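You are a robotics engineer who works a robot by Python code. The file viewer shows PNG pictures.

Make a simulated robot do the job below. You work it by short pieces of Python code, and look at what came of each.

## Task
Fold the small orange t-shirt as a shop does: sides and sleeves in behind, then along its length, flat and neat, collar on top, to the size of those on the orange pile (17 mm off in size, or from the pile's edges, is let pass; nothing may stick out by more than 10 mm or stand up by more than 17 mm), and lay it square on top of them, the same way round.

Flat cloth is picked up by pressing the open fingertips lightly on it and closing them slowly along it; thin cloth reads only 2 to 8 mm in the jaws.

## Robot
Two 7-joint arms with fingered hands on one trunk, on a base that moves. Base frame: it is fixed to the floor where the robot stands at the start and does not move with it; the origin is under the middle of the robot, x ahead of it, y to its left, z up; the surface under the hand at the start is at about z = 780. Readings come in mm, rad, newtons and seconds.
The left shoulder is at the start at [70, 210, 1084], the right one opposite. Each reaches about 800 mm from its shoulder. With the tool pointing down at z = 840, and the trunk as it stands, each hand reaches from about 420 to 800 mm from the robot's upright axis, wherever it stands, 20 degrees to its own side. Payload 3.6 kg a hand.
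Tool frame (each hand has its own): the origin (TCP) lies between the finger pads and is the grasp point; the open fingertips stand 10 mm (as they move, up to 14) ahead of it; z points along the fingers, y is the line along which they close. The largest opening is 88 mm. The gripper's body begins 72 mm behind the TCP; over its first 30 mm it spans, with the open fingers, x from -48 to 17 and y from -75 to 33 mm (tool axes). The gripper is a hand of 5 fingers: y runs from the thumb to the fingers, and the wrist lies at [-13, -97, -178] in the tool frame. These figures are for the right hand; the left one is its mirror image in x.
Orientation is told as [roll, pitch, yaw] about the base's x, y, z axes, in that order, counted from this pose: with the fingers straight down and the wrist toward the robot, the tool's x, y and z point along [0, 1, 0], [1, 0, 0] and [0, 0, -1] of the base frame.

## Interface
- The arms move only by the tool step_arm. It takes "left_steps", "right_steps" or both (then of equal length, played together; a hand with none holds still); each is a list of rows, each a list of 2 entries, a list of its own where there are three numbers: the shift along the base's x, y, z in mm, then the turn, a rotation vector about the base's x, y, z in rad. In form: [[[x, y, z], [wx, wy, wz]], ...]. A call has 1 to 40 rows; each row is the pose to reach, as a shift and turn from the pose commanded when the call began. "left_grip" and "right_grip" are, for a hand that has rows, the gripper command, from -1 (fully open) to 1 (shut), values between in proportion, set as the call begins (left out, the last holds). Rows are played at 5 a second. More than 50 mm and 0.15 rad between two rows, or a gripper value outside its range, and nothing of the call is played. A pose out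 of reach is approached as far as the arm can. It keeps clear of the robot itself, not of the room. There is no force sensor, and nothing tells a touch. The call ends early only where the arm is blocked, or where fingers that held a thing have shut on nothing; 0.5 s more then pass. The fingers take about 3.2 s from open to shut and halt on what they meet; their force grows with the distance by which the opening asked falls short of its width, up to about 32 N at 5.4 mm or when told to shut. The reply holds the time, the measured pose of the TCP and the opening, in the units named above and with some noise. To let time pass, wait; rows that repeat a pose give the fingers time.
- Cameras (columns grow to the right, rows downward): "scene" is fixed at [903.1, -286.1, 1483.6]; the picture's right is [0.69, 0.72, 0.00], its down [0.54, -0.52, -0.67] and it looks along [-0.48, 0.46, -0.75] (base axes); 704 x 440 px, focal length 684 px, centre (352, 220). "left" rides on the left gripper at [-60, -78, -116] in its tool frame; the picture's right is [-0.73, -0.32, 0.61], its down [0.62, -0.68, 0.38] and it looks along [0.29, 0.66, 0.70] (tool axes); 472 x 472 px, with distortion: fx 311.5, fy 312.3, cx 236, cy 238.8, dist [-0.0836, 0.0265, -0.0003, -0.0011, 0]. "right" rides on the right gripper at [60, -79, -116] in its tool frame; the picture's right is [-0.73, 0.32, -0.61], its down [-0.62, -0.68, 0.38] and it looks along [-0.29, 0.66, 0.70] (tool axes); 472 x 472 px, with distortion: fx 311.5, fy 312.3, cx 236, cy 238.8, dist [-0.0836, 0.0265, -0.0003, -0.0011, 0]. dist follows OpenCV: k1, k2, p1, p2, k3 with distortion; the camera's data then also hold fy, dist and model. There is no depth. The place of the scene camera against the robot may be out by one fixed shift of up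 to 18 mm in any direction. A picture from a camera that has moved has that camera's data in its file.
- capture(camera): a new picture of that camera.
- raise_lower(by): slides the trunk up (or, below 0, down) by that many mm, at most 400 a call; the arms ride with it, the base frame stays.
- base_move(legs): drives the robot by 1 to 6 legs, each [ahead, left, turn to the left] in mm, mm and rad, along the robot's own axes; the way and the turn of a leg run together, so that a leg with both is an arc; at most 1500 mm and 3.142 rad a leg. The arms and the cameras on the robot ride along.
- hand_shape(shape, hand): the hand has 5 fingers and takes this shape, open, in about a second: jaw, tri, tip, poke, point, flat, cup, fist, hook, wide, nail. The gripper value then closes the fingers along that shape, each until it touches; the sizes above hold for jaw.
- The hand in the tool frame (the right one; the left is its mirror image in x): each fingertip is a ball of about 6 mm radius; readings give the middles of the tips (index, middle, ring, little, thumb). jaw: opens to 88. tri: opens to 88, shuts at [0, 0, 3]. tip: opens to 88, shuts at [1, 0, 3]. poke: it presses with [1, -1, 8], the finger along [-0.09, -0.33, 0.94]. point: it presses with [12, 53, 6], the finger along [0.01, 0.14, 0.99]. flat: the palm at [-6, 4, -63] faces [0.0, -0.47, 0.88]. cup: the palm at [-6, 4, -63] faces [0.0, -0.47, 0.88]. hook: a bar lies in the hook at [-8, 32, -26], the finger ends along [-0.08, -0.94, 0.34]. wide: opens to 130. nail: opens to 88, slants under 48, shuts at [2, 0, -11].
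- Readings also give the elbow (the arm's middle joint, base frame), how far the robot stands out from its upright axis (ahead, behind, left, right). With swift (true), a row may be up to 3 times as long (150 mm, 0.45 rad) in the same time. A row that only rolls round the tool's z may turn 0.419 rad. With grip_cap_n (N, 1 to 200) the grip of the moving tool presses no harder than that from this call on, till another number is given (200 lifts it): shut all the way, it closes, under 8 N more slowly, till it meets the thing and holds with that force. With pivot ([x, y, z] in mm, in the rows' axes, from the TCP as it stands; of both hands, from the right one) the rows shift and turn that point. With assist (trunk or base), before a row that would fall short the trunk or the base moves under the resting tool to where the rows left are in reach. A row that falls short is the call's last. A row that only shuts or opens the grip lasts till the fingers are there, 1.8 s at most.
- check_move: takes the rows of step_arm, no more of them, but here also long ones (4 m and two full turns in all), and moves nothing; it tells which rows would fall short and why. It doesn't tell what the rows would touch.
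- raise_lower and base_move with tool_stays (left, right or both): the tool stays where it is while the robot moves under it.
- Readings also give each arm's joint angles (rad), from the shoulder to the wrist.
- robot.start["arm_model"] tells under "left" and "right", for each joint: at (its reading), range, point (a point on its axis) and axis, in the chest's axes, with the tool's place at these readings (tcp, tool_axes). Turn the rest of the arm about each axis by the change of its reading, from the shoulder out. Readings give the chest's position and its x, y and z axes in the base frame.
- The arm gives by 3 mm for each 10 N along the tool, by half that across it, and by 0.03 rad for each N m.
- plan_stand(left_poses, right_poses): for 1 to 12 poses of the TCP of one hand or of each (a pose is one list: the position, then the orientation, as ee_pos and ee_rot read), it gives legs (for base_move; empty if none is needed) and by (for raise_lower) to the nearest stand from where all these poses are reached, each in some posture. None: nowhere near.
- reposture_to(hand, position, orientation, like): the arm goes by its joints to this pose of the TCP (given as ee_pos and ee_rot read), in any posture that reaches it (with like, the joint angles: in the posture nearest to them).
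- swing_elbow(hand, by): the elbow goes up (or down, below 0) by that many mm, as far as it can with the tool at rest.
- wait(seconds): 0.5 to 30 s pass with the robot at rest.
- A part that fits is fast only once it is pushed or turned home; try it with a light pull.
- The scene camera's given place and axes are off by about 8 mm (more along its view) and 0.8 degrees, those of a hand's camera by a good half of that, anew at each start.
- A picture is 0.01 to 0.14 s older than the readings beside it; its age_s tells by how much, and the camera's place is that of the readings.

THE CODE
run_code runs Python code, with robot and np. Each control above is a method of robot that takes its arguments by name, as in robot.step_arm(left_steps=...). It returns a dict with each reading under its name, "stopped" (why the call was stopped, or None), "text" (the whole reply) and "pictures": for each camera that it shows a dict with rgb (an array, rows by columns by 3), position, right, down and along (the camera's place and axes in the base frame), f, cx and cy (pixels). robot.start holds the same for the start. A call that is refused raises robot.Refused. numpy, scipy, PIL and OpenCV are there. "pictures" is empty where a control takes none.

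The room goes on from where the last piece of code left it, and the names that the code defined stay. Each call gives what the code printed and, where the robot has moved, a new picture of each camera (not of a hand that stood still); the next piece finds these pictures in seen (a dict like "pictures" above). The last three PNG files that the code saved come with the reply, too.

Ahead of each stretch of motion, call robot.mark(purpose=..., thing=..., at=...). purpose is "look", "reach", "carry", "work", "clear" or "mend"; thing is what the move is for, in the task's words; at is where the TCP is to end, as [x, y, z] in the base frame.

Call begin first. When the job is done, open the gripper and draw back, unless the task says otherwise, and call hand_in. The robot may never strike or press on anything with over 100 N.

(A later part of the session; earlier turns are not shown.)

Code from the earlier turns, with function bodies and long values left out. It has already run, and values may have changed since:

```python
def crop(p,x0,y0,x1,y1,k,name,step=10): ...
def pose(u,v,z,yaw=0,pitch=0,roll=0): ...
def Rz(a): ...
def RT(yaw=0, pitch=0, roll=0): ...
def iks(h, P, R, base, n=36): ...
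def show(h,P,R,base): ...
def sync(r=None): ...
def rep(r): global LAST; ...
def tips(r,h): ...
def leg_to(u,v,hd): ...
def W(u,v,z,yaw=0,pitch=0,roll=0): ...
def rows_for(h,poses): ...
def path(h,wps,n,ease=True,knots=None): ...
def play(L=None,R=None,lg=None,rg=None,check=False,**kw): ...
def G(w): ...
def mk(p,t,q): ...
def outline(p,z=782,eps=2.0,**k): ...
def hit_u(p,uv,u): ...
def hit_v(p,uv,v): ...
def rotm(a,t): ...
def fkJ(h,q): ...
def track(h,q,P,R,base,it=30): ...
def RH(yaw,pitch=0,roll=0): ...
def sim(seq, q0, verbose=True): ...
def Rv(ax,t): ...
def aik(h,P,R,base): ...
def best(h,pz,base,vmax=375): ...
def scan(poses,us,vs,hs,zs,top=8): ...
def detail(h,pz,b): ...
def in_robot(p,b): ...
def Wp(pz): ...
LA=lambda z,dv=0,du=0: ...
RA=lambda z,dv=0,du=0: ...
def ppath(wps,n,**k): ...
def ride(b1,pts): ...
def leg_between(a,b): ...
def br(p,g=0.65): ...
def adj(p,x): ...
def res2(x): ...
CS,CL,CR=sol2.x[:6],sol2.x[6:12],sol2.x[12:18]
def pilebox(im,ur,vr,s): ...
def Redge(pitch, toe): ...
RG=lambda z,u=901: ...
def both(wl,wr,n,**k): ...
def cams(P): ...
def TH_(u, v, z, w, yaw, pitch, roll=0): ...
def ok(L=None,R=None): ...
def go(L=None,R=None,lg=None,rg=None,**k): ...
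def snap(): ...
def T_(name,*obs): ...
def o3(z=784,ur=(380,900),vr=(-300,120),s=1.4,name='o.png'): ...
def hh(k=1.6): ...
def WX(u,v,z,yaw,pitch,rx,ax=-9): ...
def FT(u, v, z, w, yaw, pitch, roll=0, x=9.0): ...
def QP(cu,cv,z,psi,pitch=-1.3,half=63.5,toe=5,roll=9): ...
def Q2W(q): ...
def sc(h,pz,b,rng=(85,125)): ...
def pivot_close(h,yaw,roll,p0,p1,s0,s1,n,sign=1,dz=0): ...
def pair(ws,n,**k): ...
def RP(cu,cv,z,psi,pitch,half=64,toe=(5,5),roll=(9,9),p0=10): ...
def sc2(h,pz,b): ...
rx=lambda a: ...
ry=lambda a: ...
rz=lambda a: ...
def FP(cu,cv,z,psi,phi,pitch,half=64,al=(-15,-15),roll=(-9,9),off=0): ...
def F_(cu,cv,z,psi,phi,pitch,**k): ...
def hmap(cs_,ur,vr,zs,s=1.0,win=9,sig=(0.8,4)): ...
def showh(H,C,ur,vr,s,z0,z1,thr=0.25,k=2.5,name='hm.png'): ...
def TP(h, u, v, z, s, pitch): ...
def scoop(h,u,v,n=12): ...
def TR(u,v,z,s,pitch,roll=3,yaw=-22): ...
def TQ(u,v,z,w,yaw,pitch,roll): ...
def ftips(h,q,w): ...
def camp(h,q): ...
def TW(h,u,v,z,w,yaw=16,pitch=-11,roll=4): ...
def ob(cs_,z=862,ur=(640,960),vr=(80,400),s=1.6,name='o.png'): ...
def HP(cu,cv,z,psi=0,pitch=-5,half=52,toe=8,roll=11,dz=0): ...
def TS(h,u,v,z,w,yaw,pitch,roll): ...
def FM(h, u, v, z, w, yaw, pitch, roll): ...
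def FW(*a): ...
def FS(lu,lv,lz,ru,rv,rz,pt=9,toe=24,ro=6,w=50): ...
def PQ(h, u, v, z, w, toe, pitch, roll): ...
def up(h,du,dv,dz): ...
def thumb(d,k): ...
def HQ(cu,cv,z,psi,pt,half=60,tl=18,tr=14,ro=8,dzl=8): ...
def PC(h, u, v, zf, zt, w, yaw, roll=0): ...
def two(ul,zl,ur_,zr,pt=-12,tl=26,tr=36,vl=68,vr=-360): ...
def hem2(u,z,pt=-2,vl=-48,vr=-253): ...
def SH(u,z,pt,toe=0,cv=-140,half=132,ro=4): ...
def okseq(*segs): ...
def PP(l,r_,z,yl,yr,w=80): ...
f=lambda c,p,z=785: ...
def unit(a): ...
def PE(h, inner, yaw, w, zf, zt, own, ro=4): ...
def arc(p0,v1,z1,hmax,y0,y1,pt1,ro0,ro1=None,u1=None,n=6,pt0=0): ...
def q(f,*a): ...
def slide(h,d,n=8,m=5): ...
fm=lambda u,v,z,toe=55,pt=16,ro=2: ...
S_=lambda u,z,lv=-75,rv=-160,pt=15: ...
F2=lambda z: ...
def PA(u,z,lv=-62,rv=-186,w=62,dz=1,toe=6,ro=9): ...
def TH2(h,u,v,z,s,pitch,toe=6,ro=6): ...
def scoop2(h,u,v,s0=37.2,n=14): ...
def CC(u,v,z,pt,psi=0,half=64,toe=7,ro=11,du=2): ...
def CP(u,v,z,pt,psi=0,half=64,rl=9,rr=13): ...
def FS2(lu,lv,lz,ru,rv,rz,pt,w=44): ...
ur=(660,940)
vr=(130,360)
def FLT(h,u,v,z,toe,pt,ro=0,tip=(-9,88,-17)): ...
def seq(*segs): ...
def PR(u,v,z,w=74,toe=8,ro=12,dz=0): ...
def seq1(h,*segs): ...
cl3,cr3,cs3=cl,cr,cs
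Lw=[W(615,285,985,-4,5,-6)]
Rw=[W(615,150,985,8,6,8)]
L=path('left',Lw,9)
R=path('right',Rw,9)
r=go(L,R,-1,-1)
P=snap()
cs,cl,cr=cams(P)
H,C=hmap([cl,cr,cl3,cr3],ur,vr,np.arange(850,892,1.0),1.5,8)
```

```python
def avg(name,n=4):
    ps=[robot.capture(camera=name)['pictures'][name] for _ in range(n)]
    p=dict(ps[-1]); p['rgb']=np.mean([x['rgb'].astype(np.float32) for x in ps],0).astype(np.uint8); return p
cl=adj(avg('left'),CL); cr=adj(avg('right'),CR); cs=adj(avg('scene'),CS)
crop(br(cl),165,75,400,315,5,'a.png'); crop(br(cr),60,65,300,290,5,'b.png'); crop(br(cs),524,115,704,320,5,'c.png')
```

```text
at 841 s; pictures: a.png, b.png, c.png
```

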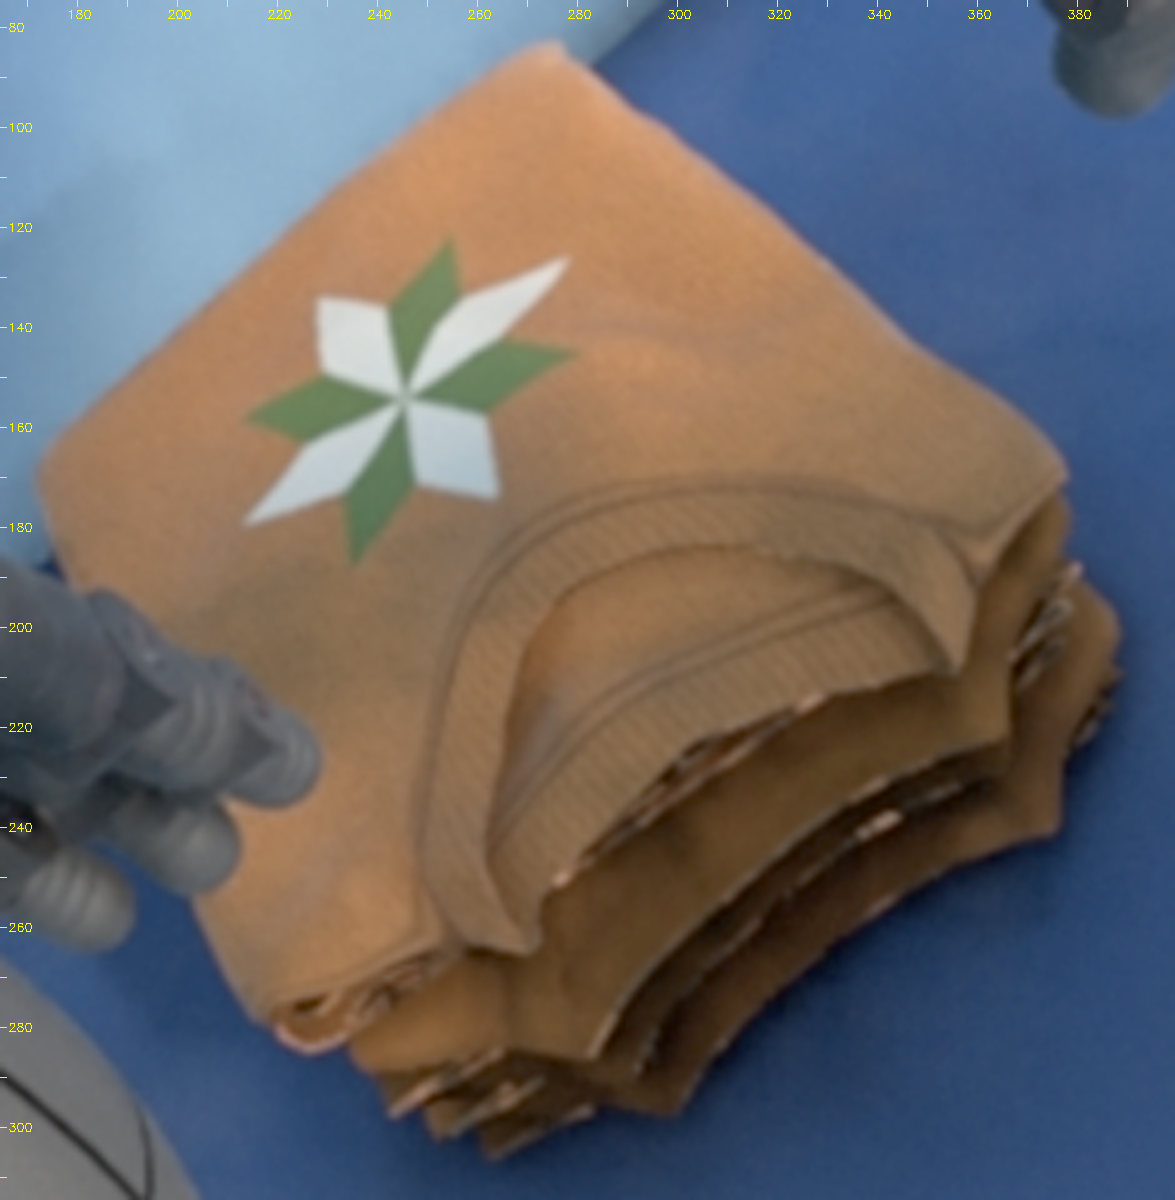

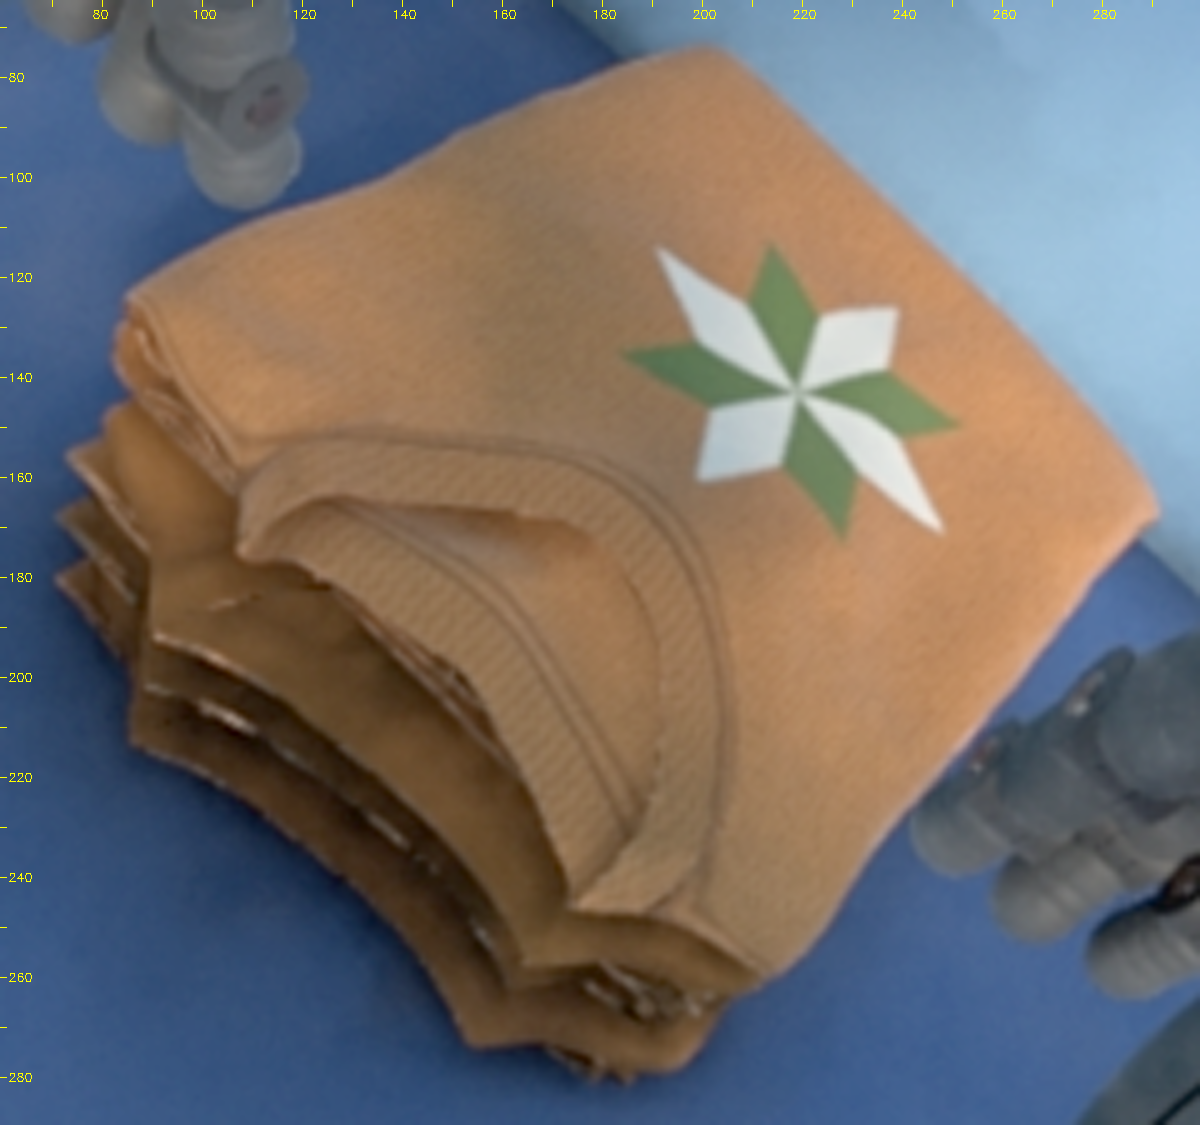

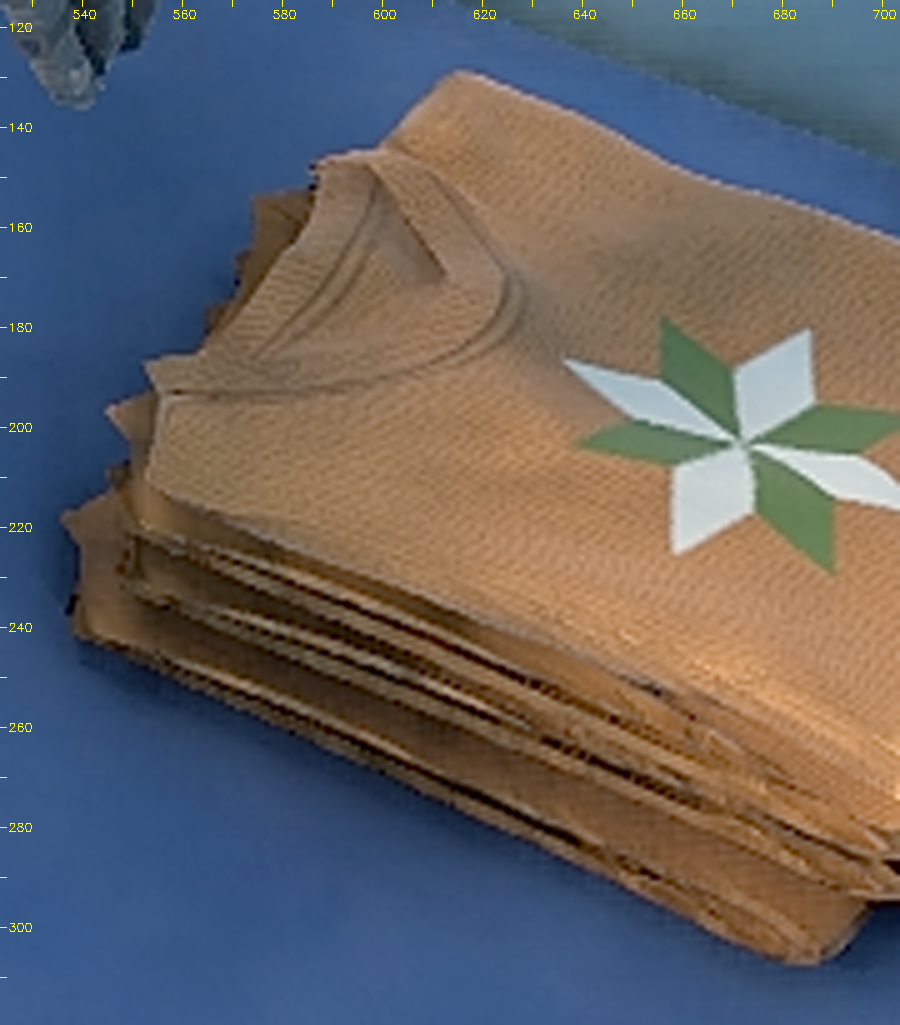

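Request:
hand_in()

```text
Handed in.
```

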